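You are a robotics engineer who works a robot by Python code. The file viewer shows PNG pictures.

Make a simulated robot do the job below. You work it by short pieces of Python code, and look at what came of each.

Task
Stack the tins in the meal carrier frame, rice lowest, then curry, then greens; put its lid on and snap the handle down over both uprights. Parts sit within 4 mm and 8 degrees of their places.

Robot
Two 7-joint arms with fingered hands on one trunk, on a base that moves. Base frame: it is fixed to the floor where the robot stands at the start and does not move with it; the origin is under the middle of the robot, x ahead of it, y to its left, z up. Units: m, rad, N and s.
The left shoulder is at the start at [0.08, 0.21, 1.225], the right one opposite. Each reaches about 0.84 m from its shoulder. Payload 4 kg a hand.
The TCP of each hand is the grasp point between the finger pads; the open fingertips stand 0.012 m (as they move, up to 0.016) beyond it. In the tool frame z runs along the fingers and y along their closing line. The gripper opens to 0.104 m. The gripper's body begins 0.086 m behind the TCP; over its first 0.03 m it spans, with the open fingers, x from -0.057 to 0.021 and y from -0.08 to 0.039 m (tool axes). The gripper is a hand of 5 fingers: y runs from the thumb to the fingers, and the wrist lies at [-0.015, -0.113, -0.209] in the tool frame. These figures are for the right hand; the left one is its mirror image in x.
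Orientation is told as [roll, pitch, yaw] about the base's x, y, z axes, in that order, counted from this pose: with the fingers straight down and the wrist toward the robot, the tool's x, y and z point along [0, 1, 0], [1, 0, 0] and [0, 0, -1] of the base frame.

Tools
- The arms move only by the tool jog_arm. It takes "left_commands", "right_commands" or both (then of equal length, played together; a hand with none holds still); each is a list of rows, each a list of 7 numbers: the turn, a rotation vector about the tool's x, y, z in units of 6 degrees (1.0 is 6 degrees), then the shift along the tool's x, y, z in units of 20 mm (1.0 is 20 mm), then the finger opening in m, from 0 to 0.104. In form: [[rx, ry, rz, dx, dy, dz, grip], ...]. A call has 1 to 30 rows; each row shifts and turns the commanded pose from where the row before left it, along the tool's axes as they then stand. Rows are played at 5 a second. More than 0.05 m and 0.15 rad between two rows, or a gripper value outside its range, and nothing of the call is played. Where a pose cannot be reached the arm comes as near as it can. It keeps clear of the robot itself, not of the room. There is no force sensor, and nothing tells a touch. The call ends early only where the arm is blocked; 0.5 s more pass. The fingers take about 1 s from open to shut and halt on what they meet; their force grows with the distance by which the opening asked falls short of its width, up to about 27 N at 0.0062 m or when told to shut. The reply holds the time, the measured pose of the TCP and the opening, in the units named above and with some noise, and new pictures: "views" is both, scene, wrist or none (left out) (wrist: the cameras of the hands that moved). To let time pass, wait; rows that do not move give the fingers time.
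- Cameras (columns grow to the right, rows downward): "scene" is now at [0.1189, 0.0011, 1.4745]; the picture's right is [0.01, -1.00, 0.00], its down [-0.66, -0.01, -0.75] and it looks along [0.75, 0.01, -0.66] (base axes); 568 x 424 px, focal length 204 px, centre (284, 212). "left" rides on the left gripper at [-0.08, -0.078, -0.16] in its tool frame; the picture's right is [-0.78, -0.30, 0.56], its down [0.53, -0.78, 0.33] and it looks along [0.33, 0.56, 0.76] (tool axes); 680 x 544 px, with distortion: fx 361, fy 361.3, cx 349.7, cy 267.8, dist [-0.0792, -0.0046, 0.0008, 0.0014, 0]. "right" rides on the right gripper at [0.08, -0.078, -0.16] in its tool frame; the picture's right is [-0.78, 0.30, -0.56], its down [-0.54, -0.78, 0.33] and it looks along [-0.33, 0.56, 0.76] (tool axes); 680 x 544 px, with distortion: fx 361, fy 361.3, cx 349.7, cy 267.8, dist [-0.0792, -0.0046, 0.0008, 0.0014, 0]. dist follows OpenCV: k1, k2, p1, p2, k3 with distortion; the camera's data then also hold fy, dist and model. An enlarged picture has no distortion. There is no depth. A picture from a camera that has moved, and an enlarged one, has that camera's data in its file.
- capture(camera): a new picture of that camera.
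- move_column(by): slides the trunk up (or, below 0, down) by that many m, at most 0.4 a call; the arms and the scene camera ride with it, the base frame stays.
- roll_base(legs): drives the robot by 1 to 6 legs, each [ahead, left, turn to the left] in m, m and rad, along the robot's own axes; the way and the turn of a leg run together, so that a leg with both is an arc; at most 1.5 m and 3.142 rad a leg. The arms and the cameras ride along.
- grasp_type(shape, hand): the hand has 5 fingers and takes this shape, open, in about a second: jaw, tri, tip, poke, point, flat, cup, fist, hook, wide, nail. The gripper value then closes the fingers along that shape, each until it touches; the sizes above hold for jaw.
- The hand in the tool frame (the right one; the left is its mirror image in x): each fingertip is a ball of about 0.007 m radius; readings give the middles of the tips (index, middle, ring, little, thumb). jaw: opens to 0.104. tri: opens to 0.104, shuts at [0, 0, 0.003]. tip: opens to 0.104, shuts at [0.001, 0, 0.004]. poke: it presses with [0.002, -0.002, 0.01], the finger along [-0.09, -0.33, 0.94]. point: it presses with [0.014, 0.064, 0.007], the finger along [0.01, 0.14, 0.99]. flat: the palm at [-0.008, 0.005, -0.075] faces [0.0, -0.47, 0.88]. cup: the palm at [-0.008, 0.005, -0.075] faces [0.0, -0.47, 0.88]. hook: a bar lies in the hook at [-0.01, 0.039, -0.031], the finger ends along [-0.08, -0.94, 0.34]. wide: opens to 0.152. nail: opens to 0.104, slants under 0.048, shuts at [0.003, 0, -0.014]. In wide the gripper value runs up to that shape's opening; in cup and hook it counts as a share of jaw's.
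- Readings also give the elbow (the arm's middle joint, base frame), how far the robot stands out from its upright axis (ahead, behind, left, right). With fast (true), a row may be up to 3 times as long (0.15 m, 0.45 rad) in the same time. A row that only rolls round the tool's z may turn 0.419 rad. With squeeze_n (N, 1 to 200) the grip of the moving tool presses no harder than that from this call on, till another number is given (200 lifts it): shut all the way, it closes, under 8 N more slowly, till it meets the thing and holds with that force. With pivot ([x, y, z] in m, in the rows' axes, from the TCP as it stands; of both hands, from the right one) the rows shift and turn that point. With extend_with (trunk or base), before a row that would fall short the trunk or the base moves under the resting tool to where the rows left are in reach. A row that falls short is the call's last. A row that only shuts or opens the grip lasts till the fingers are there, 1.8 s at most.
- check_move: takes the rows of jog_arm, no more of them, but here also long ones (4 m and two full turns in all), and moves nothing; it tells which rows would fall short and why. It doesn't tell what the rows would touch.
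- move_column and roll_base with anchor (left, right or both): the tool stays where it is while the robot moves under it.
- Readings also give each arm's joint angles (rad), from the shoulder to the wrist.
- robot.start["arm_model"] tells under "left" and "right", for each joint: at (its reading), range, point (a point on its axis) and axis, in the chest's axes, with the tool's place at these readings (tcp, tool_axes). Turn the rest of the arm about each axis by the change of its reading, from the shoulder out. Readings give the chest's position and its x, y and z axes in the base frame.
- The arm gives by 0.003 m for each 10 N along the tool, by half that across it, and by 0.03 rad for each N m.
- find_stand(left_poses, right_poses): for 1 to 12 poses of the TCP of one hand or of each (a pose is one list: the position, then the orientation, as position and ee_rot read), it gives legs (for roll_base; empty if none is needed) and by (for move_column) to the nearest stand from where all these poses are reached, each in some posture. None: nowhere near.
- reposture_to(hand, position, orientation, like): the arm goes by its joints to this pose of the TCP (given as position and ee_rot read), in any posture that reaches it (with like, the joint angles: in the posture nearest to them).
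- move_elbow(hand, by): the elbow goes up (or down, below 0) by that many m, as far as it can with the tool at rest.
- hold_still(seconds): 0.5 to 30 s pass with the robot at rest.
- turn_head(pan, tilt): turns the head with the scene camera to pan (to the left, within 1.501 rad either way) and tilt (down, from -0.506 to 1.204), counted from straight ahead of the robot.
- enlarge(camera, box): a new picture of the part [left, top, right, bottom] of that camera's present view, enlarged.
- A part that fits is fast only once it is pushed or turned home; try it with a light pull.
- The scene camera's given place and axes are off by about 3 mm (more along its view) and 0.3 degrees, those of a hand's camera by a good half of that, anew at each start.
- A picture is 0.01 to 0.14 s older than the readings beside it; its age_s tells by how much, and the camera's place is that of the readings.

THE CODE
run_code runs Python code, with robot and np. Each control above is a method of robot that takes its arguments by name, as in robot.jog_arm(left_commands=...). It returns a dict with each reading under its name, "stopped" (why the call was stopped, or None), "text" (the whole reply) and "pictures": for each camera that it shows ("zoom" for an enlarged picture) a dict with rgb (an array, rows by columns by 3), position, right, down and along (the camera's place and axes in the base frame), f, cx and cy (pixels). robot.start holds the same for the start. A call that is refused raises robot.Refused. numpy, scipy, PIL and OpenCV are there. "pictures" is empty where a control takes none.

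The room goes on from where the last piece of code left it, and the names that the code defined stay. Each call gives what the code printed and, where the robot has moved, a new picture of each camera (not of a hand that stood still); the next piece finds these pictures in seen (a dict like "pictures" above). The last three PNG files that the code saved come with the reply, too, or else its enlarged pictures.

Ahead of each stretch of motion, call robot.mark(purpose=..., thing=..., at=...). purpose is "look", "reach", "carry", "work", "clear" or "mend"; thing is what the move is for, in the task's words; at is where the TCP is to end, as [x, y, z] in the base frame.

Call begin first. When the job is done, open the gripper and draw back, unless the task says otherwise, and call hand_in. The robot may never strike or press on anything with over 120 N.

Request:
begin()

```text
The code runs in /workdir/runs/start0.
clock: 0.0
left_position: [0.5373, 0.2855, 1.1703]
left_ee_rot: [-0.001, 0.003, 0.001]
left_finger_gap: 0.1039
left_shape: jaw
left_fingertips: [[-0.0057, 0.0585, 0.003], [0.0102, 0.0593, 0.0037], [0.0282, 0.0604, -0.0002], [0.0438, 0.0564, -0.0194], [-0.0007, -0.0591, 0.0017]]
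left_joint angles: [0.611, 1.257, -0.449, 1.621, 0.691, -2.016, 0.25]
left_elbow: [0.3035, 0.376, 1.116]
right_position: [0.5522, -0.2244, 1.2001]
right_ee_rot: [0.002, 0.002, -0.001]
right_finger_gap: 0.1037
right_shape: jaw
right_fingertips: [[0.0063, 0.0579, 0.0033], [-0.0107, 0.059, 0.0038], [-0.0282, 0.0591, 0.0005], [-0.0423, 0.0569, -0.0181], [0.0001, -0.0589, 0.002]]
right_joint angles: [0.501, 1.395, -0.536, 1.546, 0.731, -2.016, 0.415]
right_elbow: [0.3318, -0.359, 1.157]
trunk travel left (down, up): [-0.6, 0.24]
robot x, y, heading: [-0.0024, 0.0019, -0.002]
stands out: [0.628, 0.27, 0.447, 0.432]
chest position: [0.0035, 0.0012, 1.2255]
chest axes: [[1.0, 0.0, -0.0031], [0.0, 1.0, -0.0002], [0.0031, 0.0002, 1.0]]
head pan, tilt: [0.01, 0.714]
at 0 s; pictures: scene, right, left
```

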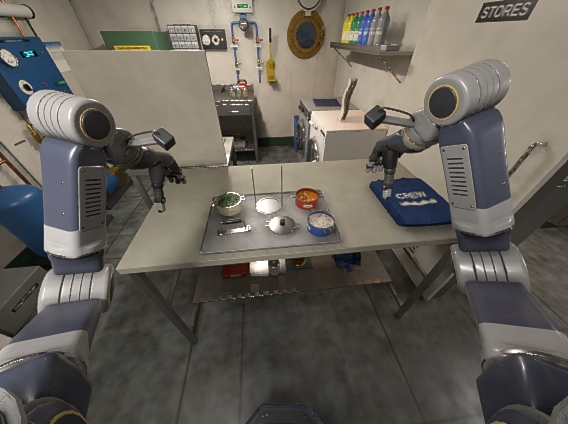

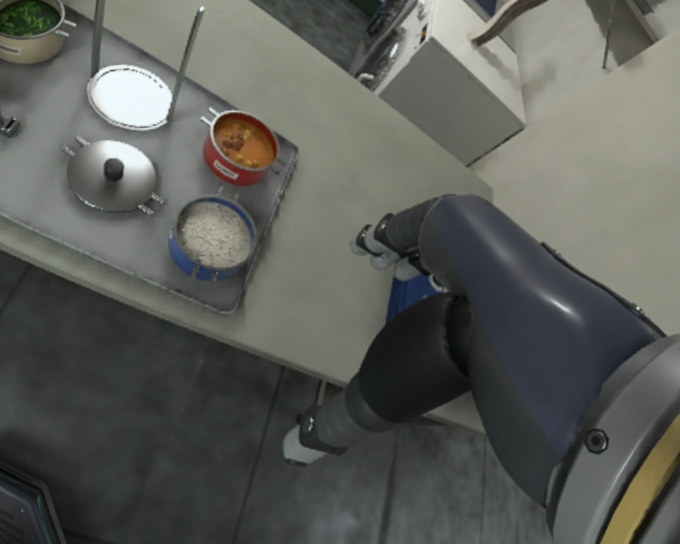

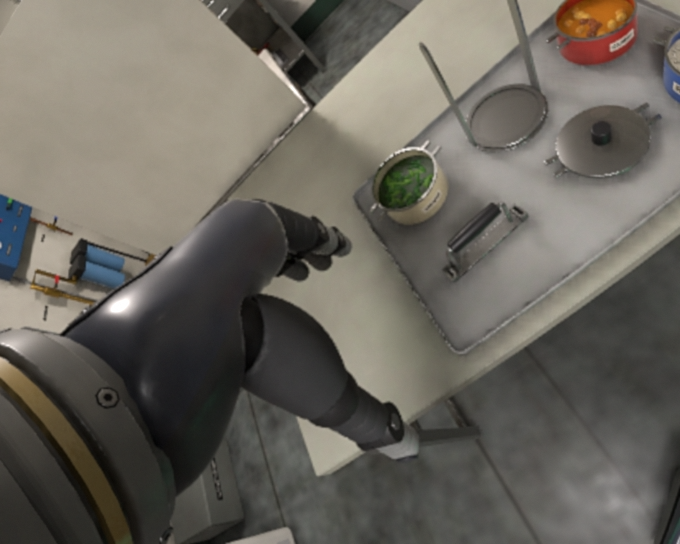

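```python
import numpy as np, json
from PIL import Image
print(robot.start.keys())
for k,v in robot.start['pictures'].items():
    print(k,{a:(b if a!='rgb' else b.shape) for a,b in v.items()})
print(robot.start['arm_model'])
z=robot.enlarge(camera='scene',box=[190,155,350,275])
print(z['text'])
print({a:(b if a!='rgb' else b.shape) for a,b in z['pictures']['zoom'].items()})
Z={}
Z['s_all']=z['pictures']['zoom']
z=robot.enlarge(camera='right',box=[0,0,320,320]); Z['r_all']=z['pictures']['zoom']
z=robot.enlarge(camera='left',box=[340,0,680,300]); Z['l_all']=z['pictures']['zoom']
```

```text
dict_keys(['stopped', 'text', 'clock', 'left_position', 'left_ee_rot', 'left_finger_gap', 'left_shape', 'left_fingertips', 'left_joint angles', 'left_elbow', 'right_position', 'right_ee_rot', 'right_finger_gap', 'right_shape', 'right_fingertips', 'right_joint angles', 'right_elbow', 'trunk travel left (down, up)', 'robot x, y, heading', 'stands out', 'chest position', 'chest axes', 'head pan, tilt', 'pictures', 'arm_model'])
scene {'position': array([1.1890e-01, 1.1000e-03, 1.4745e+00]), 'right': array([ 1.090e-02, -9.999e-01,  1.000e-04]), 'down': array([-0.657 , -0.0072, -0.7538]), 'along': array([ 0.7538,  0.0081, -0.6571]), 'f': 204.3, 'cx': 284.0, 'cy': 212.0, 'age_s': 0.028, 'rgb': (424, 568, 3)}
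right {'position': array([ 0.475 , -0.1449,  1.3618]), 'right': array([ 0.2975, -0.7766,  0.5554]), 'down': array([-0.7775, -0.5346, -0.3312]), 'along': array([ 0.5542, -0.3332, -0.7629]), 'f': 361.0, 'cx': 349.7, 'cy': 267.8, 'fy': 361.3, 'dist': array([-0.0792, -0.0046,  0.0008,  0.0014,  0.    ]), 'model': 'radial', 'age_s': 0.032, 'rgb': (544, 680, 3)}
left {'position': array([0.4581, 0.2063, 1.3309]), 'right': array([-0.2968, -0.7765, -0.5558]), 'down': array([-0.7781,  0.5341, -0.3306]), 'along': array([ 0.5535,  0.3343, -0.7628]), 'f': 361.0, 'cx': 349.7, 'cy': 267.8, 'fy': 361.3, 'dist': array([-0.0792, -0.0046,  0.0008,  0.0014,  0.    ]), 'model': 'radial', 'age_s': 0.045, 'rgb': (544, 680, 3)}
{'left': {'at': [0.61139, 1.25629, -0.44925, 1.62054, 0.69063, -2.01638, 0.24941], 'range': [[-1.8675, 1.8675], [-1.15192, 2.16421], [-2.56563, 2.56563], [0.03491, 2.56563], [-2.86234, 2.86234], [-2.00713, 2.00713], [-3.00197, 3.00197]], 'point': [[0.076, 0.2098, 0.0704], [0.0762, 0.2098, 0.0004], [0.1464, 0.2589, -0.0272], [0.3006, 0.3775, -0.1088], [0.3264, 0.3454, -0.0198], [0.4152, 0.3, 0.1581], [0.4575, 0.3, 0.1024]], 'axis': [[-0.0031, -0.0002, 1.0], [0.574, -0.8189, 0.0016], [-0.7797, -0.5459, 0.3068], [0.4083, -0.8147, -0.4118], [-0.4353, 0.2227, -0.8723], [-0.1963, -0.9691, -0.1495], [-0.6052, -0.0002, 0.7961]], 'slides': [False, False, False, False, False, False, False], 'tcp': [0.5295, 0.285, -0.0506], 'tool_axes': [[-0.0001, 1.0, 0.0001], [1.0, 0.0001, 0.0043], [0.0043, 0.0001, -1.0]]}, 'right': {'at': [0.50021, 1.39417, -0.53564, 1.54706, 0.73164, -2.01655, 0.41626], 'range': [[-1.8675, 1.8675], [-1.15192, 2.16421], [-2.56563, 2.56563], [0.03491, 2.56563], [-2.86234, 2.86234], [-2.00713, 2.00713], [-3.00197, 3.00197]], 'point': [[0.076, -0.2102, 0.0703], [0.0762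, -0.2102, 0.0003], [0.154, -0.2527, -0.0153], [0.328, -0.3594, -0.0686], [0.3488, -0.3148, 0.0162], [0.4295, -0.2406, 0.1883], [0.4719, -0.2405, 0.1326]], 'axis': [[0.0031, 0.0002, -1.0], [-0.4797, -0.8774, -0.0016], [0.8643, -0.4722, -0.1732], [-0.3353, -0.7977, 0.5013], [0.3952, 0.3639, 0.8434], [0.3219, -0.9148, 0.2439], [0.6058, 0.0011, -0.7956]], 'slides': [False, False, False, False, False, False, False], 'tcp': [0.544, -0.2253, -0.0203], 'tool_axes': [[-0.0003, 1.0, 0.0012], [1.0, 0.0002, 0.005], [0.005, 0.0012, -1.0]]}}
3.53 times; it has an f, cx and cy of its own
{'position': array([1.1890e-01, 1.1000e-03, 1.4745e+00]), 'right': array([ 1.090e-02, -9.999e-01,  1.000e-04]), 'down': array([-0.657 , -0.0072, -0.7538]), 'along': array([ 0.7538,  0.0081, -0.6571]), 'f': 721.8, 'cx': 333.5, 'cy': 201.4, 'age_s': 0.028, 'rgb': (424, 568, 3)}
at 0 s; pictures: 002_zoom.png, 003_zoom.png, 004_zoom.png
```

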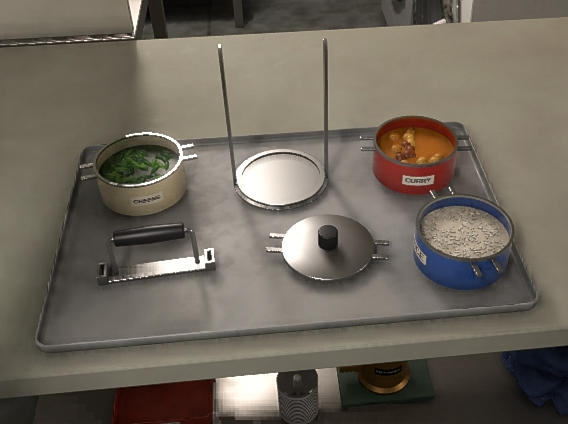

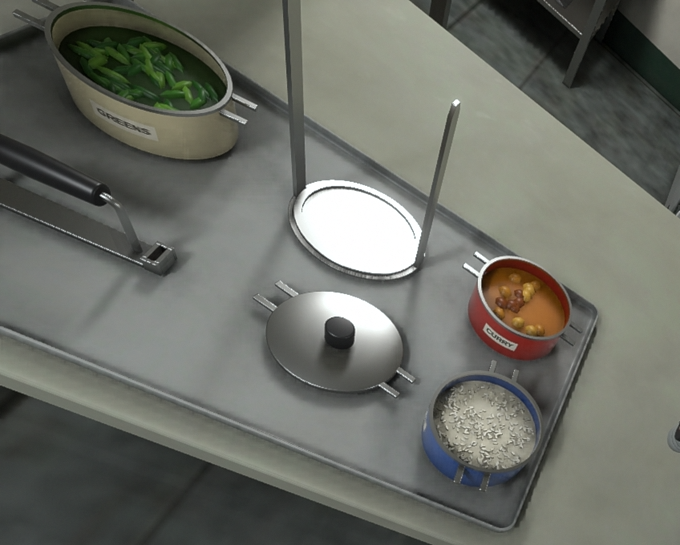

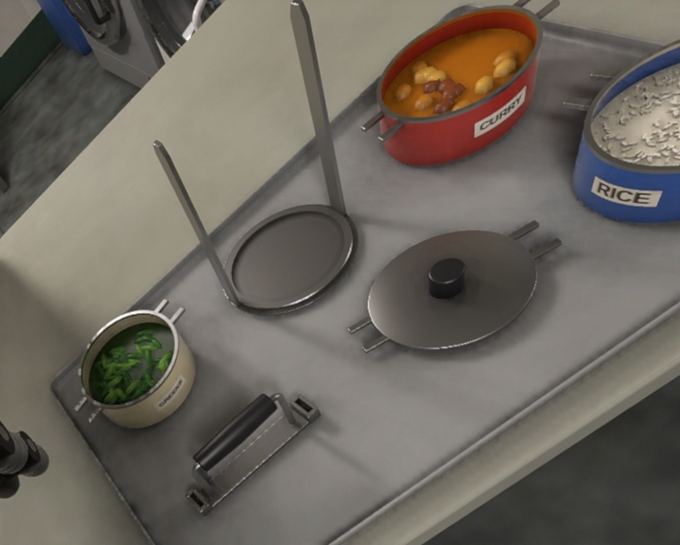

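```python
import cv2
from scipy.spatial.transform import Rotation as Rot
from scipy.optimize import least_squares
def zoom(cam,box,name=None):
    z=robot.enlarge(camera=cam,box=[int(b) for b in box])['pictures']['zoom']
    if name: Z[name]=z
    return z
def ray(c,u,v):
    if 'dist' in c and c.get('dist') is not None:
        K=np.array([[c['f'],0,c['cx']],[0,c.get('fy',c['f']),c['cy']],[0,0,1]])
        p=cv2.undistortPoints(np.array([[[u,v]]],float),K,np.array(c['dist']))[0,0]
        x,y=p
    else:
        x=(u-c['cx'])/c['f']; y=(v-c['cy'])/c.get('fy',c['f'])
    d=np.array(c['along'])+x*np.array(c['right'])+y*np.array(c['down'])
    return np.array(c['position']),d/np.linalg.norm(d)
def proj(c,P):
    P=np.atleast_2d(P)-np.array(c['position'])
    X=P@np.array(c['right']);Y=P@np.array(c['down']);W=P@np.array(c['along'])
    x=X/W;y=Y/W
    if 'dist' in c and c.get('dist') is not None:
        k1,k2,p1,p2,k3=c['dist'];r2=x*x+y*y
        g=1+k1*r2+k2*r2*r2+k3*r2**3
        x,y=x*g+2*p1*x*y+p2*(r2+2*x*x),y*g+p1*(r2+2*y*y)+2*p2*x*y
    return np.stack([c['f']*x+c['cx'],c.get('fy',c['f'])*y+c['cy']],1)
def tri(obs):
    A=np.zeros((3,3));b=np.zeros(3)
    rs=[ray(c,u,v) for c,u,v in obs]
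    for o,d in rs:
        M=np.eye(3)-np.outer(d,d);A+=M;b+=M@o
    P=np.linalg.solve(A,b)
    res=[np.linalg.norm(np.cross(P-o,d)) for o,d in rs]
    return P,np.round(res,4)
def onz(c,u,v,z):
    o,d=ray(c,u,v);return o+d*(z-o[2])/d[2]
zoom('scene',[240,160,335,231],'s_a')
zoom('scene',[205,180,300,251],'s_b')
zoom('scene',[260,180,355,251],'s_c')
```

```text
at 0 s; pictures: 005_zoom.png, 006_zoom.png, 007_zoom.png
```

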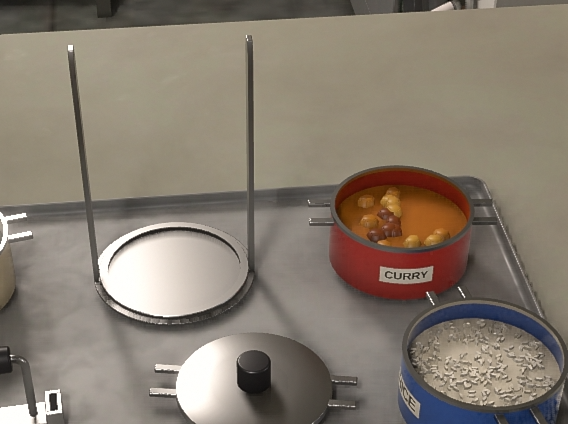

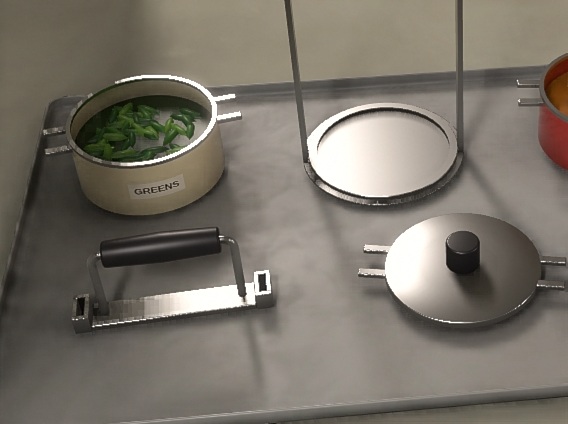

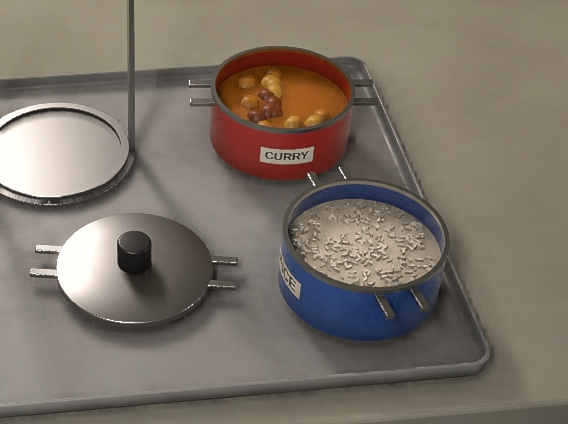

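```python
zoom('right',[70,0,230,140],'r_frame')
zoom('right',[180,90,310,200],'r_curry')
zoom('right',[150,175,290,290],'r_rice')
```

```text
at 0 s; pictures: 008_zoom.png, 009_zoom.png, 010_zoom.png
```

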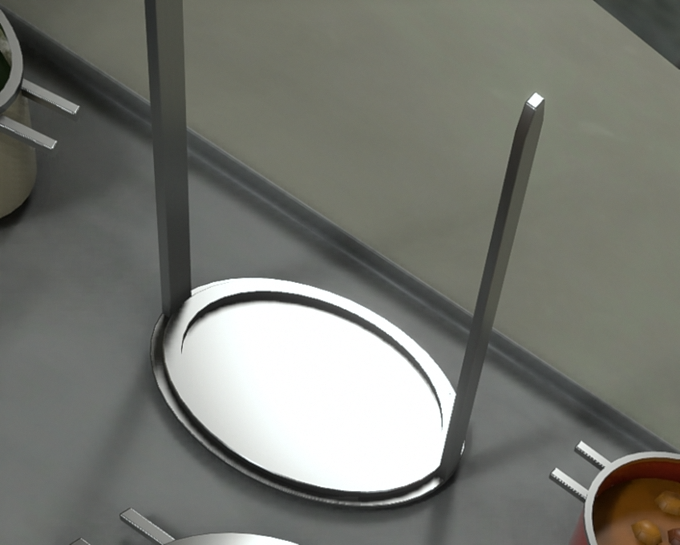

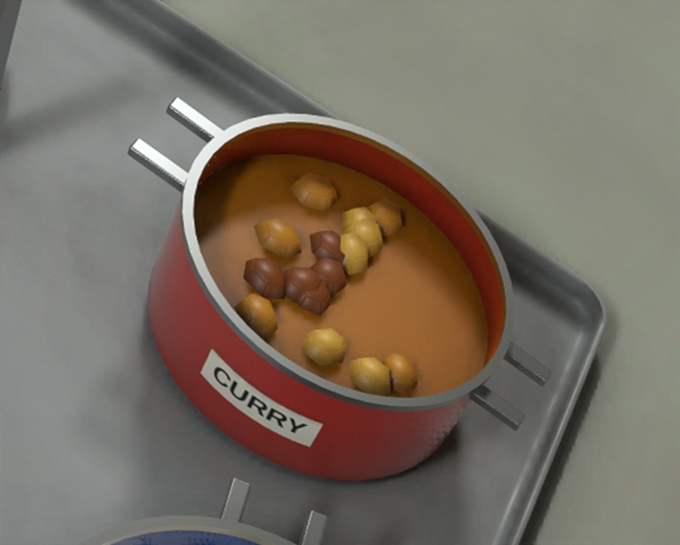

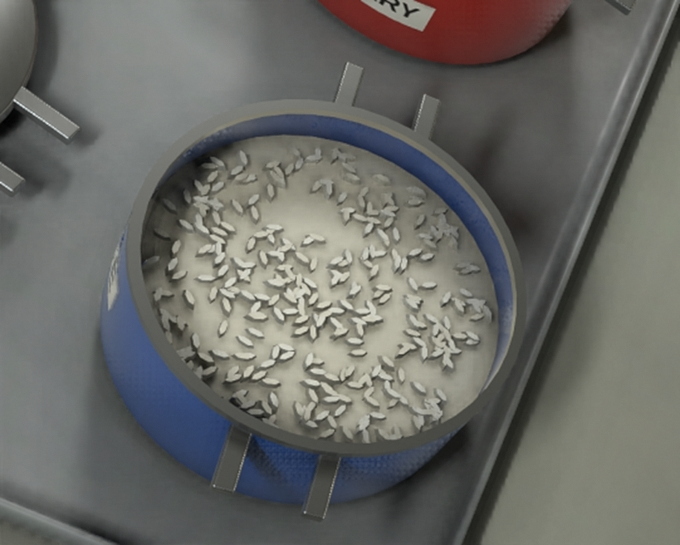

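```python
zoom('left',[400,0,590,160],'l_frame')
zoom('left',[350,125,470,235],'l_greens')
zoom('left',[425,185,545,290],'l_handle')
```

```text
at 0 s; pictures: 011_zoom.png, 012_zoom.png, 013_zoom.png
```

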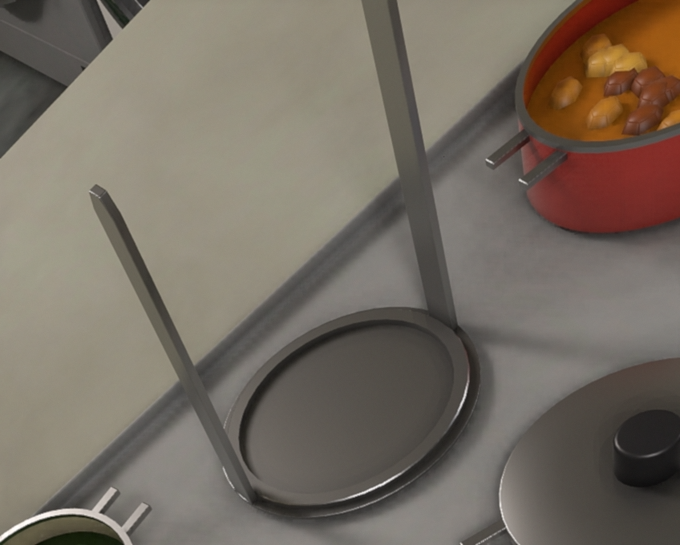

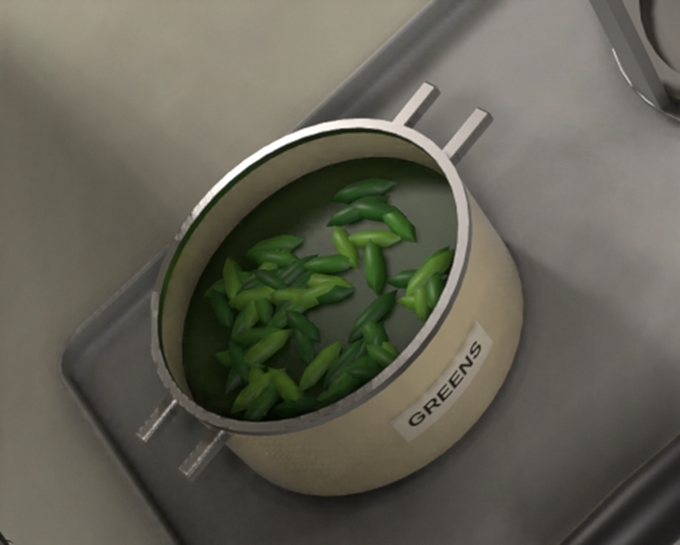

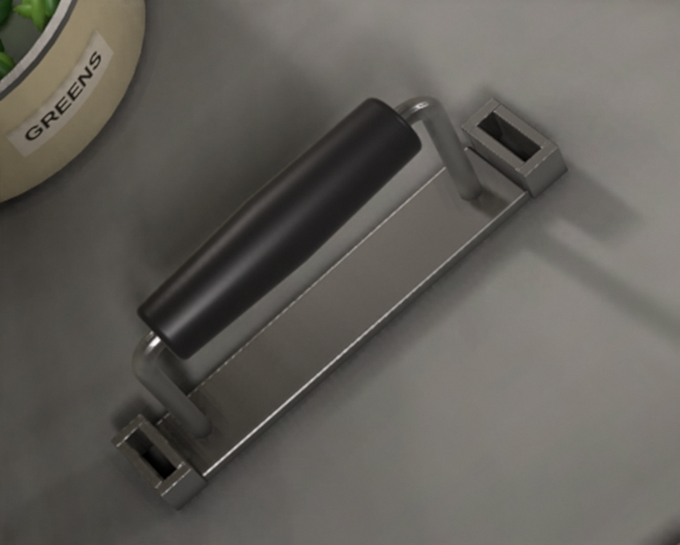

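```python
np.set_printoptions(precision=4,suppress=True,linewidth=150)
def T(name,*o):
    P,r=tri([(Z[k],u,v) for k,u,v in o]); print(name,P,r); return P
upL=T('upL tip',('s_a',71,47),('l_frame',97,190))
upR=T('upR tip',('s_a',249,37),('r_frame',535,100),('l_all',296,2))
T('upR tip',('r_frame',535,100),('l_all',296,2))
T('curry lug L far',('s_c',190,82),('r_curry',173,102),('l_frame',489,160))
T('curry lug L near',('s_c',190,101),('r_curry',134,144),('l_frame',523,180))
T('curry lug R far',('s_c',376,82),('r_curry',548,375))
T('curry lug R near',('s_c',378,101),('r_curry',520,420))
T('rice lug far L',('s_c',311,173),('r_rice',354,65),('l_all',565,103))
T('rice lug far R',('s_c',342,168),('r_rice',431,96),('l_all',591,75))
T('rice lug near L',('s_c',391,316),('r_rice',223,488))
T('rice lug near R',('s_c',425,307),('r_rice',314,516))
T('greens lug R far',('s_b',235,96),('l_greens',432,86),('r_frame',78,108))
T('greens lug R near',('s_b',241,115),('l_greens',485,112),('r_frame',55,143))
T('greens lug L far',('s_b',43,131),('l_greens',141,436))
T('greens lug L near',('s_b',45,151),('l_greens',184,472))
T('knob top',('s_c',134,242),('r_all',339,328),('l_all',447,270))
T('slot R',('s_b',262,281),('l_handle',509,137),('r_all',158,254))
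T('slot L',('s_b',81,306),('l_handle',151,453))
zoom('right',[50,120,180,230],'r_lid')
zoom('left',[535,85,675,200],'l_lid')
zoom('right',[0,60,110,150],'r_handle')
```

```text
upL tip [0.8536 0.1387 1.0675] [0.0007 0.0007]
upR tip [0.8726 0.0192 1.0662] [0.0003 0.0019 0.0018]
upR tip [0.8726 0.0193 1.0663] [0.0019 0.0019]
curry lug L far [ 0.898  -0.0265  0.9107] [0.0011 0.0018 0.0006]
curry lug L near [ 0.8736 -0.0267  0.9108] [0.0014 0.0016 0.0007]
curry lug R far [ 0.9032 -0.1712  0.9089] [0.0029 0.0029]
curry lug R near [ 0.8823 -0.1711  0.9052] [0.0021 0.0021]
rice lug far L [ 0.7911 -0.1111  0.9079] [0.0012 0.0023 0.0014]
rice lug far R [ 0.7987 -0.1344  0.9068] [0.0014 0.0023 0.001 ]
rice lug near L [ 0.6549 -0.1493  0.9041] [0.0016 0.0016]
rice lug near R [ 0.6605 -0.1723  0.9061] [0.0007 0.0007]
greens lug R far [0.8769 0.1917 0.9112] [0.0016 0.0021 0.0032]
greens lug R near [0.8542 0.1838 0.9109] [0.0019 0.0019 0.0034]
greens lug L far [0.8199 0.3224 0.92  ] [0.0013 0.0013]
greens lug L near [0.7989 0.3155 0.9183] [0.0014 0.0014]
knob top [0.7323 0.0143 0.8949] [0.0014 0.0013 0.0007]
slot R [0.7095 0.1508 0.8771] [0.0012 0.0012 0.0014]
slot L [0.6833 0.2683 0.8788] [0.0015 0.0015]
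at 0 s; pictures: 014_zoom.png, 015_zoom.png, 016_zoom.png
```

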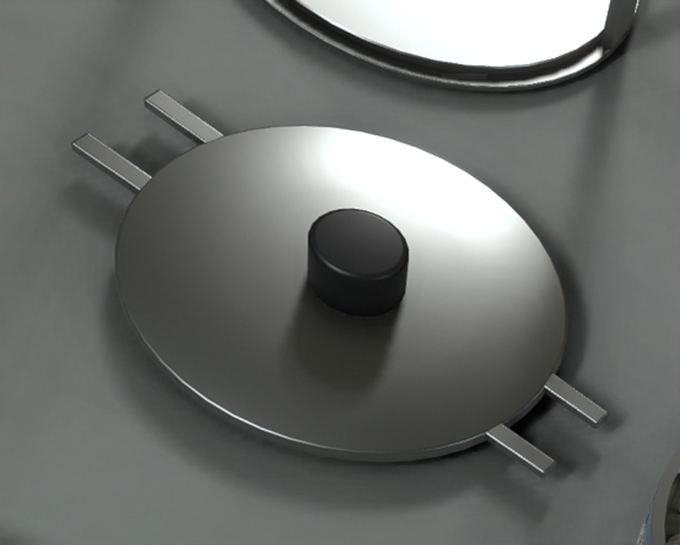

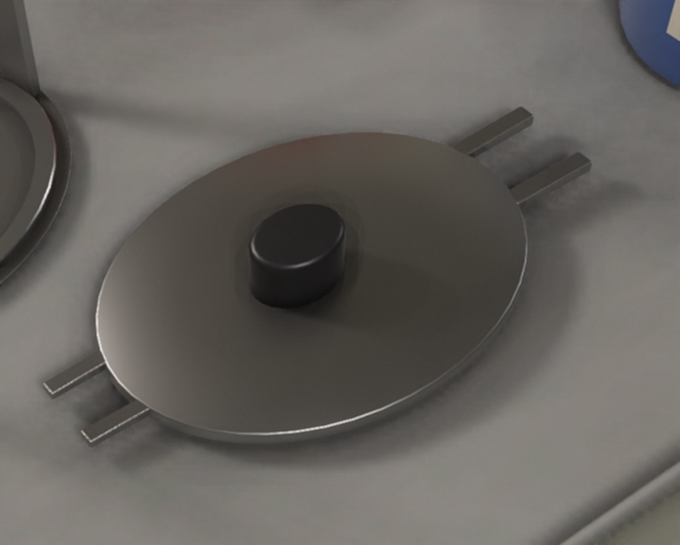

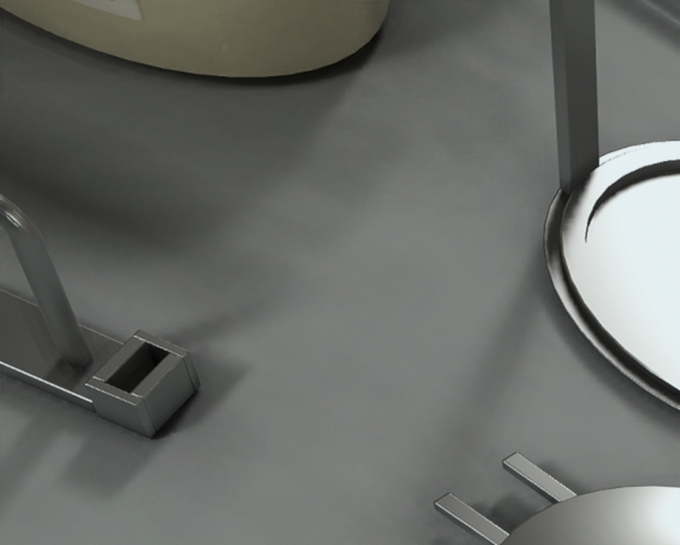

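```python
def circ_fit(name,obs,init,fixz=None):
    def f(p):
        z=p[2] if fixz is None else fixz
        r=[]
        for k,pts in obs:
            for u,v in pts:
                P=onz(Z[k],u,v,z); r.append(np.hypot(P[0]-p[0],P[1]-p[1])-p[3])
        return np.array(r)
    s=least_squares(f,init); print(name,s.x,'rms',np.sqrt(np.mean(s.fun**2)).round(4)); return s.x
circ_fit('curry',[('r_curry',[(182,210),(202,152),(290,114),(400,151),(488,232),(514,310),(490,376),(400,409),(300,378),(215,305)]),
  ('s_c',[(209,90),(282,46),(355,90),(282,133)]),('l_frame',[(516,95),(535,45),(600,152),(540,138)])],[0.89,-0.1,0.91,0.054])
circ_fit('rice',[('r_rice',[(127,245),(160,160),(300,99),(440,145),(524,300),(480,410),(370,457),(240,422),(150,330)]),
  ('s_c',[(283,228),(362,179),(450,238),(370,293)])],[0.72,-0.14,0.91,0.054])
circ_fit('greens',[('l_greens',[(152,330),(185,222),(270,145),(360,119),(440,150),(470,230),(430,340),(340,412),(250,434),(180,405)]),
  ('s_b',[(66,125),(145,75),(218,112),(140,166)])],[0.84,0.25,0.91,0.054])
circ_fit('lid',[('r_lid',[(116,255),(170,163),(300,125),(450,165),(566,320),(520,405),(390,452),(240,415),(150,340)]),
  ('l_lid',[(97,315),(170,195),(350,132),(480,165),(527,245),(450,365),(280,434),(150,410)])],[0.73,0.014,0.87,0.054])
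for k,pts in {'table edge':[(118,270),(284,255),(440,239)]}.items():
    for u,v in pts: print(k,onz(robot.start['pictures']['scene'],u,v,0.855))
T('lid lug L far',('r_lid',152,96),('l_lid',48,387),('s_c',36,248))
T('lid lug L near',('r_lid',79,140),('l_lid',86,435),('s_c',30,272))
T('lid lug R far',('r_lid',601,416),('l_lid',527,112),('s_c',237,260))
T('lid lug R near',('r_lid',549,467),('l_lid',585,157),('s_c',235,285))
T('knob',('r_lid',358,243),('l_lid',297,235))
T('slot R',('l_handle',509,137),('r_handle',138,367))
T('slotR bottom near outer',('l_handle',567,169),('r_handle',154,437))
T('slotR top near outer',('l_handle',557,147),('r_handle',141,403))
T('slotR top near inner',('l_handle',525,174),('r_handle',87,383))
T('slotR top far outer',('l_handle',493,98),('r_handle',187,349))
T('slotR top far inner',('l_handle',461,125),('r_handle',139,331))
```

```text
curry [ 0.8895 -0.0981  0.9123  0.0558] rms 0.0017
rice [ 0.7298 -0.1419  0.9064  0.0567] rms 0.0012
greens [0.8368 0.2535 0.9185 0.0549] rms 0.0007
lid [0.7335 0.0147 0.8735 0.054 ] rms 0.001
table edge [0.516  0.5831 0.855 ]
table edge [0.5863 0.0061 0.855 ]
table edge [ 0.6718 -0.6182  0.855 ]
lid lug L far [0.7507 0.0845 0.8714] [0.0018 0.0011 0.0019]
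lid lug L near [0.7266 0.0866 0.8713] [0.0017 0.0013 0.002 ]
lid lug R far [ 0.7395 -0.0579  0.8714] [0.0024 0.0009 0.0015]
lid lug R near [ 0.7158 -0.056   0.8707] [0.002  0.001  0.0017]
knob [0.7325 0.0144 0.8966] [0.0012 0.0012]
slot R [0.709  0.1502 0.8793] [0.0013 0.0013]
slotR bottom near outer [0.7    0.1427 0.8652] [0.0014 0.0014]
slotR top near outer [0.7002 0.1431 0.8786] [0.0017 0.0017]
slotR top near inner [0.6972 0.1528 0.8798] [0.0012 0.0012]
slotR top far outer [0.7208 0.1475 0.8801] [0.0014 0.0014]
slotR top far inner [0.7187 0.1573 0.8797] [0.0008 0.0008]
at 0 s; pictures: none, as the robot has not moved
```

```python
d2r=np.pi/180
L=[[0.73,-0.142,0.895,0,0,-74.5*d2r],[0.73,-0.142,1.0,0,0,-74.5*d2r],[0.863,0.079,1.12,0,0,9*d2r],[0.863,0.079,0.9,0,0,9*d2r],[0.837,0.2535,0.895,0,0,22*d2r],[0.696,0.21,0.91,0,0,12.5*d2r]]
Rr=[[0.8895,-0.098,0.895,0,0,2*d2r],[0.863,0.079,1.12,0,0,9*d2r],[0.863,0.079,0.94,0,0,9*d2r],[0.733,0.0145,0.89,0,0,-4.5*d2r]]
r=robot.find_stand(left_poses=L,right_poses=Rr); print(r['text'])
r=robot.find_stand(left_poses=L[2:],right_poses=Rr+[[0.73,-0.142,0.895,0,0,-74.5*d2r]]); print(r['text'])
r=robot.find_stand(left_poses=L[2:],right_poses=Rr+[[0.73,-0.142,0.895,0,0,105.5*d2r]]); print(r['text'])
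AM=robot.start['arm_model']
R0=np.array([[0,1,0],[1,0,0],[0,0,-1.]]).T
def Rt(rpy): return Rot.from_euler('xyz',rpy).as_matrix()@R0
def fk(h,q,full=False):
    m=AM[h];R=np.eye(3);t=np.zeros(3);pts=[]
    for i in range(7):
        a=np.array(m['axis'][i]);a/=np.linalg.norm(a);p=np.array(m['point'][i])
        pts.append(R@p+t)
        Ri=Rot.from_rotvec(a*(q[i]-m['at'][i])).as_matrix()
        t=R@(p-Ri@p)+t;R=R@Ri
    P=R@np.array(m['tcp'])+t;Q=R@np.array(m['tool_axes']).T
    return (P,Q,np.array(pts)) if full else (P,Q)
def ik(h,P,Q,chest,head,q0=None):
    Rz=Rot.from_euler('z',head).as_matrix()
    Pc=Rz.T@(np.array(P)-chest);Qc=Rz.T@Q
    rg=np.array(AM[h]['range']);q0=np.clip(AM[h]['at'] if q0 is None else q0,rg[:,0]+1e-3,rg[:,1]-1e-3)
    def f(q):
        p,R=fk(h,q)
        return np.r_[(p-Pc)*10,Rot.from_matrix(R@Qc.T).as_rotvec()*2,0.01*(q-q0)]
    s=least_squares(f,q0,bounds=(rg[:,0],rg[:,1]))
    return s.x,np.linalg.norm(s.fun[:3])/10,np.linalg.norm(s.fun[3:6])/2
for ch,hd in [((0.28,0.03,1.225),0.0),((0.28,0.0,1.225),0.14),((0.28,0.0,1.32),0.14)]:
    print(ch,hd)
    for h,PS in (('left',L),('right',Rr+[[0.73,-0.142,0.895,0,0,-74.5*d2r],[0.73,-0.142,0.895,0,0,105.5*d2r]])):
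        for p in PS:
            q,e1,e2=ik(h,p[:3],Rt(p[3:]),np.array(ch),hd); print(' ',h,np.round(p,2),q.round(2),round(e1,4),round(e2,3))
```

```text
legs: [[0.3, 0.0, 0.0]]
by: 0.0
legs: [[0.3, 0.0, 0.0]]
by: 0.0
legs: [[0.3, 0.0, 0.0]]
by: 0.0
(0.28, 0.03, 1.225) 0.0
  left [ 0.73 -0.14  0.9   0.    0.   -1.3 ] [-0.18  0.82 -0.84  1.25  0.8  -1.21 -0.32] 0.0 0.0
  left [ 0.73 -0.14  1.    0.    0.   -1.3 ] [-0.21  1.01 -0.76  1.33  0.86 -1.43 -0.21] 0.0 0.0
  left [0.86 0.08 1.12 0.   0.   0.16] [ 0.04  1.27 -0.71  1.38  0.36 -1.91  0.8 ] 0.0 0.0
  left [0.86 0.08 0.9  0.   0.   0.16] [ 0.13  0.78 -0.87  1.36  0.1  -1.47  0.88] 0.0 0.0
  left [0.84 0.25 0.9  0.   0.   0.38] [ 0.54  0.58 -0.81  1.6   0.02 -1.49  0.68] 0.0 0.0
  left [0.7  0.21 0.91 0.   0.   0.22] [ 0.49  0.08 -0.69  2.14 -0.2  -1.61  0.36] 0.0 0.0
  right [ 0.89 -0.1   0.9   0.    0.    0.03] [ 0.39  0.78 -0.9   1.36  0.31 -1.28  0.5 ] 0.0 0.0
  right [0.86 0.08 1.12 0.   0.   0.16] [-0.09  1.35 -0.79  1.22  0.52 -1.72  0.69] 0.0 0.0
  right [0.86 0.08 0.94 0.   0.   0.16] [-0.02  0.97 -0.93  1.25  0.32 -1.4   0.76] 0.0 0.0
  right [ 0.73  0.01  0.89  0.    0.   -0.08] [ 0.27  0.6  -1.21  1.78  0.01 -1.66  1.05] 0.0 0.0
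  right [ 0.73 -0.14  0.9   0.    0.   -1.3 ] [ 0.47  1.21 -1.69  1.65  0.8  -2.01  2.44] 0.0 0.0
  right [ 0.73 -0.14  0.9   0.    0.    1.84] [ 0.61  0.72 -0.73  1.36  1.17 -1.9  -1.46] 0.0 0.0
(0.28, 0.0, 1.225) 0.14
  left [ 0.73 -0.14  0.9   0.    0.   -1.3 ] [-0.27  0.85 -0.81  1.18  0.86 -1.21 -0.42] 0.0 0.0
  left [ 0.73 -0.14  1.    0.    0.   -1.3 ] [-0.3   1.03 -0.74  1.26  0.91 -1.42 -0.3 ] 0.0 0.0
  left [0.86 0.08 1.12 0.   0.   0.16] [-0.05  1.31 -0.71  1.28  0.39 -1.82  0.75] 0.0 0.0
  left [0.86 0.08 0.9  0.   0.   0.16] [ 0.02  0.84 -0.86  1.26  0.15 -1.39  0.83] 0.0 0.0
  left [0.84 0.25 0.9  0.   0.   0.38] [ 0.41  0.67 -0.82  1.47  0.1  -1.42  0.67] 0.0 0.0
  left [0.7  0.21 0.91 0.   0.   0.22] [ 0.54  0.21 -0.82  2.05 -0.08 -1.6   0.38] 0.0 0.0
  right [ 0.89 -0.1   0.9   0.    0.    0.03] [ 0.52  0.71 -0.91  1.47  0.24 -1.35  0.54] 0.0 0.0
  right [0.86 0.08 1.12 0.   0.   0.16] [ 0.01  1.33 -0.78  1.3   0.49 -1.79  0.75] 0.0 0.0
  right [0.86 0.08 0.94 0.   0.   0.16] [ 0.08  0.94 -0.93  1.33  0.27 -1.46  0.81] 0.0 0.0
  right [ 0.73  0.01  0.89  0.    0.   -0.08] [ 0.35  0.56 -1.23  1.82 -0.04 -1.72  1.11] 0.0 0.0
  right [ 0.73 -0.14  0.9   0.    0.   -1.3 ] [ 0.56  1.26 -1.76  1.72  0.91 -2.01  2.6 ] 0.0 0.0
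  right [ 0.73 -0.14  0.9   0.    0.    1.84] [ 0.77  0.63 -0.74  1.5   1.14 -1.93 -1.4 ] 0.0 0.0
(0.28, 0.0, 1.32) 0.14
  left [ 0.73 -0.14  0.9   0.    0.   -1.3 ] [-0.31  0.74 -0.82  0.99  0.85 -0.99 -0.57] 0.0 0.0
  left [ 0.73 -0.14  1.    0.    0.   -1.3 ] [-0.27  0.87 -0.81  1.2   0.86 -1.23 -0.4 ] 0.0 0.0
  left [0.86 0.08 1.12 0.   0.   0.16] [-0.01  1.08 -0.78  1.34  0.29 -1.67  0.78] 0.0 0.0
  left [0.86 0.08 0.9  0.   0.   0.16] [-0.01  0.72 -0.89  1.08  0.05 -1.14  0.88] 0.0 0.0
  left [0.84 0.25 0.9  0.   0.   0.38] [ 0.41  0.54 -0.83  1.29 -0.01 -1.15  0.7 ] 0.0 0.0
  left [0.7  0.21 0.91 0.   0.   0.22] [ 0.41 -0.03 -0.61  1.86 -0.19 -1.21  0.28] 0.0 0.0
  right [ 0.89 -0.1   0.9   0.    0.    0.03] [ 0.51  0.57 -0.92  1.29  0.13 -1.08  0.53] 0.0 0.0
  right [0.86 0.08 1.12 0.   0.   0.16] [ 0.05  1.11 -0.86  1.36  0.38 -1.64  0.79] 0.0 0.0
  right [0.86 0.08 0.94 0.   0.   0.16] [ 0.08  0.78 -0.98  1.19  0.16 -1.23  0.85] 0.0 0.0
  right [ 0.73  0.01  0.89  0.    0.   -0.08] [ 0.45  0.33 -1.28  1.63 -0.25 -1.42  1.09] 0.0 0.0
  right [ 0.73 -0.14  0.9   0.    0.   -1.3 ] [ 0.39  0.35 -0.97  1.54 -0.33 -1.98  1.85] 0.0 0.0
  right [ 0.73 -0.14  0.9   0.    0.    1.84] [ 0.8   0.51 -0.81  1.32  1.01 -1.75 -1.62] 0.0 0.0
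at 0 s; pictures: scene
```

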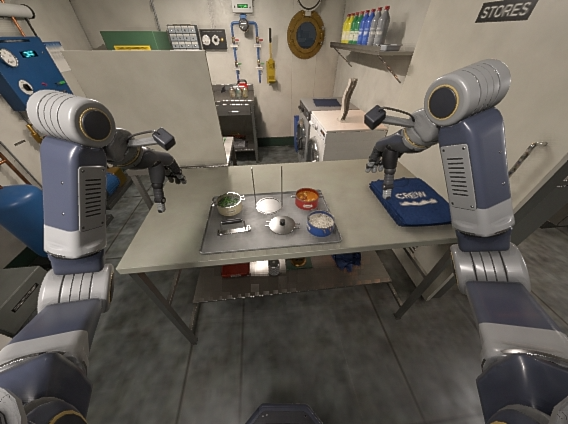

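```python
robot.mark(purpose='reach',thing='rice tin',at=[0.817,0.285,1.17])
r=robot.roll_base(legs=[[0.28,0,0]]); print(r['text'])
S=r
```

```text
clock: 2.8
left_position: [0.8195, 0.2845, 1.1705]
left_ee_rot: [-0.001, 0.004, -0.001]
left_finger_gap: 0.1039
left_shape: jaw
left_fingertips: [[-0.0057, 0.0585, 0.003], [0.0102, 0.0593, 0.0037], [0.0282, 0.0604, -0.0002], [0.0438, 0.0564, -0.0194], [-0.0007, -0.0591, 0.0017]]
left_joint angles: [0.611, 1.258, -0.45, 1.616, 0.691, -2.016, 0.248]
left_elbow: [0.5865, 0.3783, 1.116]
right_position: [0.8327, -0.2257, 1.2005]
right_ee_rot: [0.001, 0.003, -0.003]
right_finger_gap: 0.1037
right_shape: jaw
right_fingertips: [[0.0063, 0.0579, 0.0033], [-0.0107, 0.059, 0.0038], [-0.0282, 0.0591, 0.0005], [-0.0423, 0.0569, -0.0181], [0.0001, -0.0589, 0.002]]
right_joint angles: [0.499, 1.395, -0.536, 1.545, 0.731, -2.018, 0.415]
right_elbow: [0.6129, -0.3592, 1.1553]
trunk travel left (down, up): [-0.6, 0.24]
robot x, y, heading: [0.2778, 0.0008, -0.003]
stands out: [0.629, 0.27, 0.447, 0.431]
chest position: [0.2854, 0.0011, 1.2253]
chest axes: [[1.0, -0.0016, -0.0039], [0.0016, 1.0, -0.0002], [0.0039, 0.0002, 1.0]]
head pan, tilt: [0.01, 0.714]
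at 3 s; pictures: scene, right, left
```

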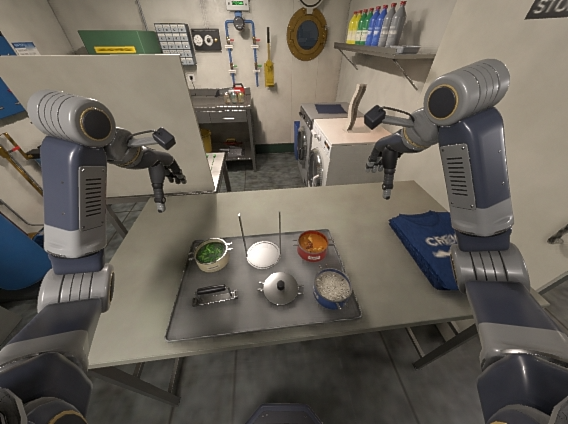

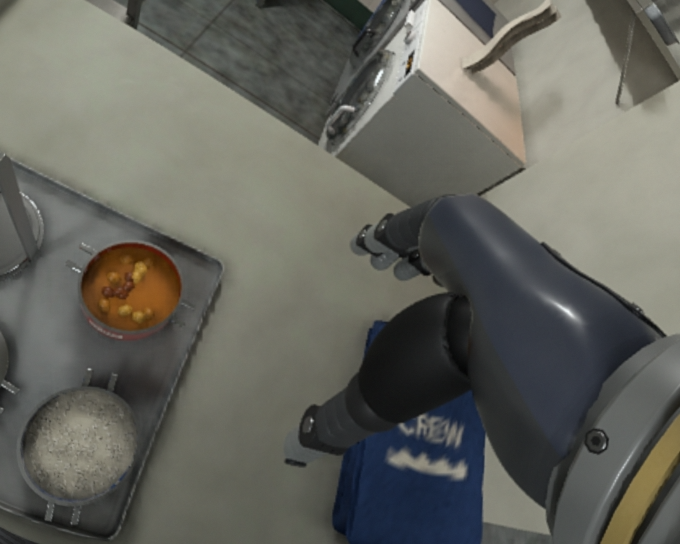

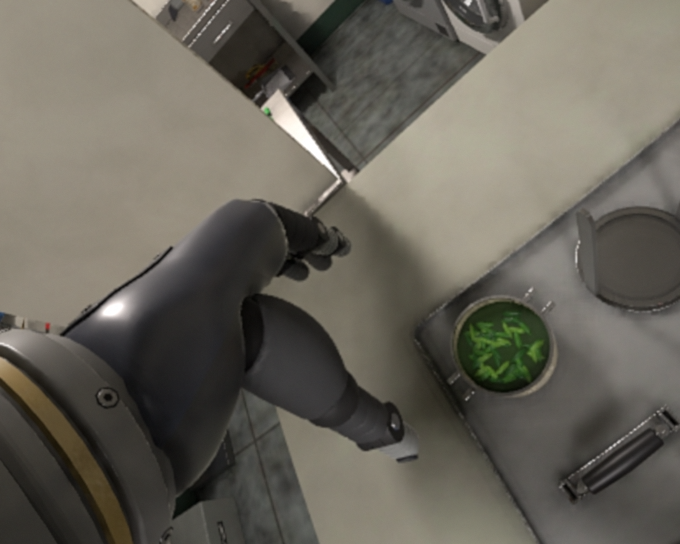

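```python
zoom('scene',[215,205,310,276],'s2_frame')
zoom('scene',[270,225,365,296],'s2_curry')
zoom('scene',[255,255,355,330],'s2_rice')
```

```text
at 3 s; pictures: 023_zoom.png, 024_zoom.png, 025_zoom.png
```

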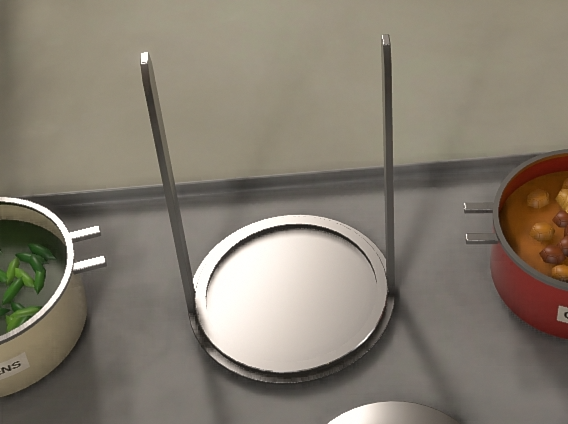

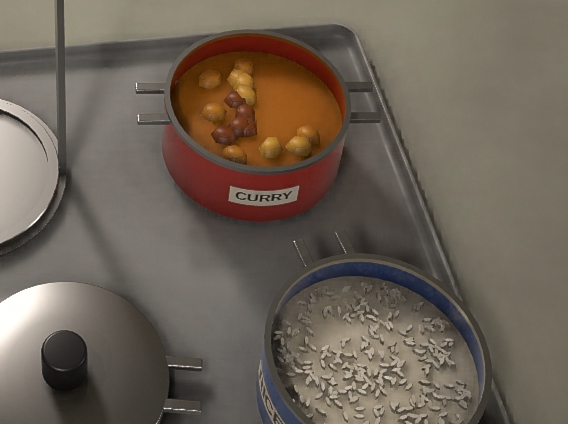

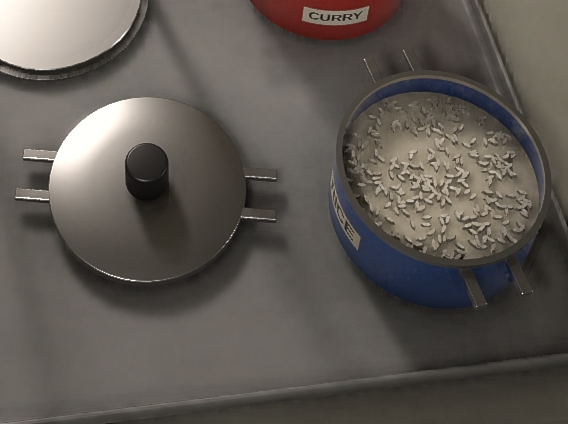

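```python
zoom('right',[55,225,205,345],'r2_curry')
zoom('right',[0,360,170,535],'r2_rice')
zoom('left',[425,280,580,410],'l2_greens')
```

```text
at 3 s; pictures: 026_zoom.png, 027_zoom.png, 028_zoom.png
```

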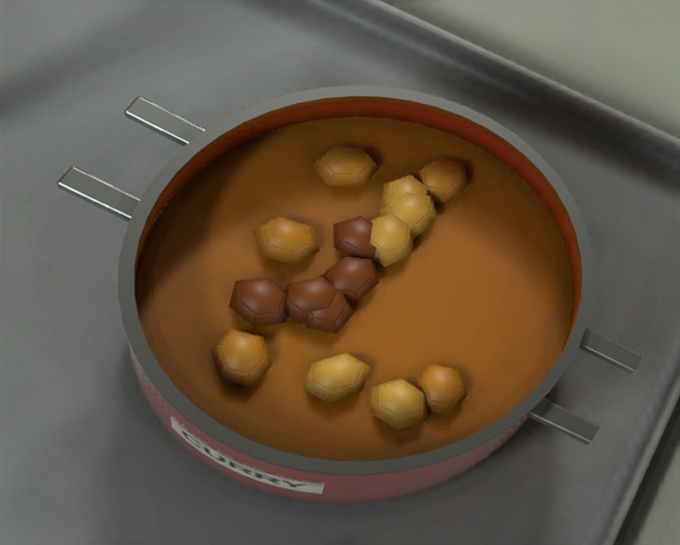

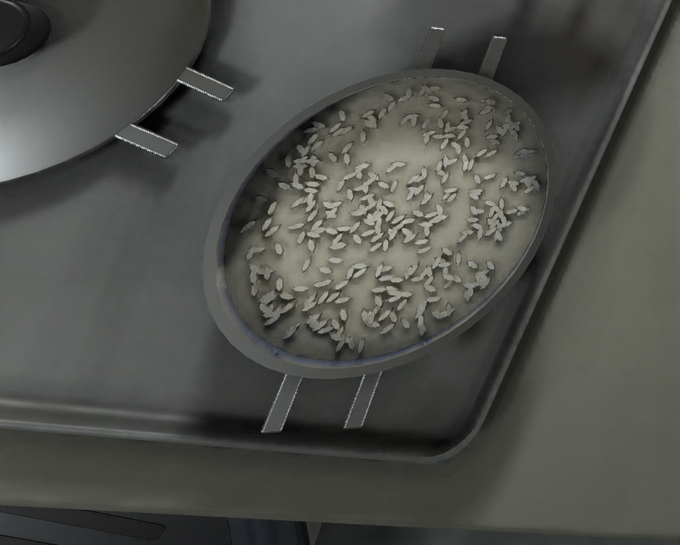

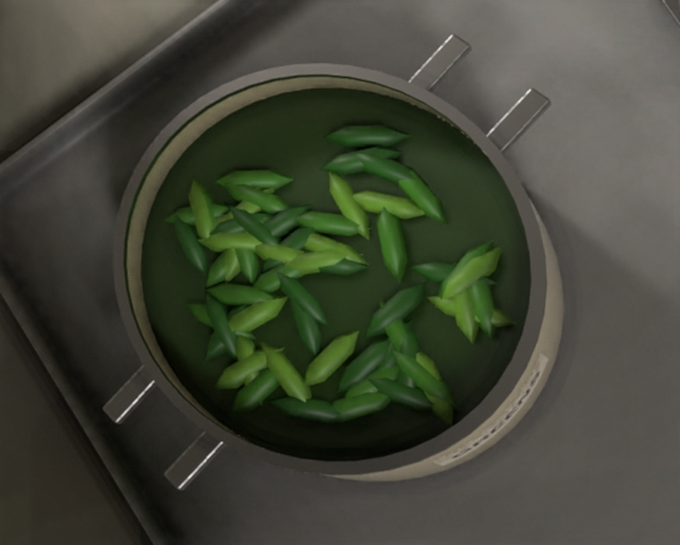

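```python
zoom('left',[550,195,680,315],'l2_frame')
zoom('left',[550,400,680,510],'l2_handle')
zoom('right',[0,150,120,280],'r2_frame')
```

```text
at 3 s; pictures: 029_zoom.png, 030_zoom.png, 031_zoom.png
```

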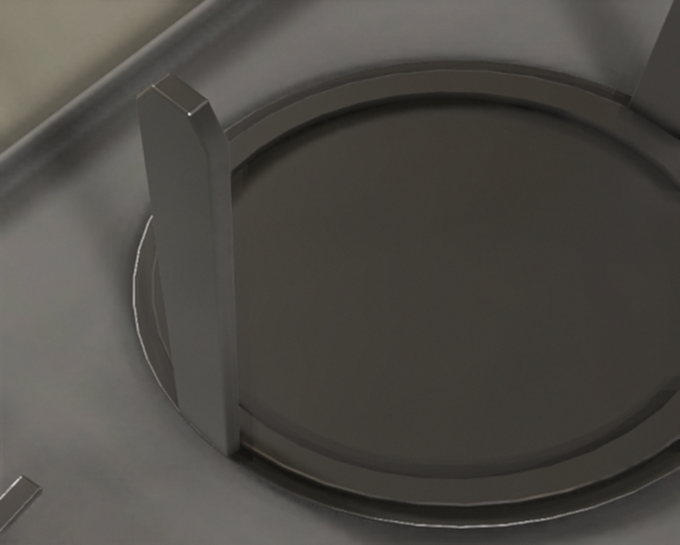

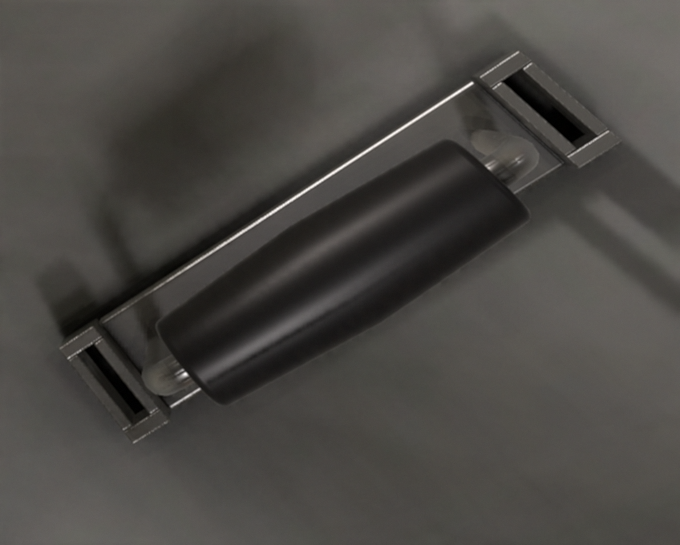

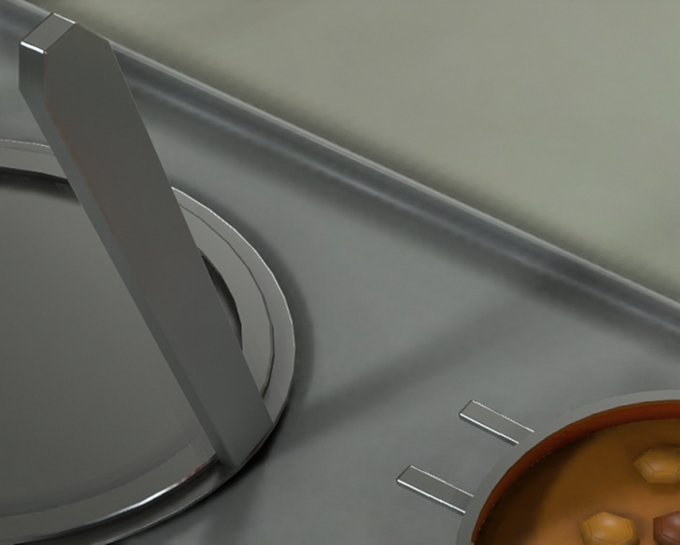

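```python
zoom('scene',[165,232,265,312],'s2_greens')
```

```text
at 3 s; pictures: 032_zoom.png
```

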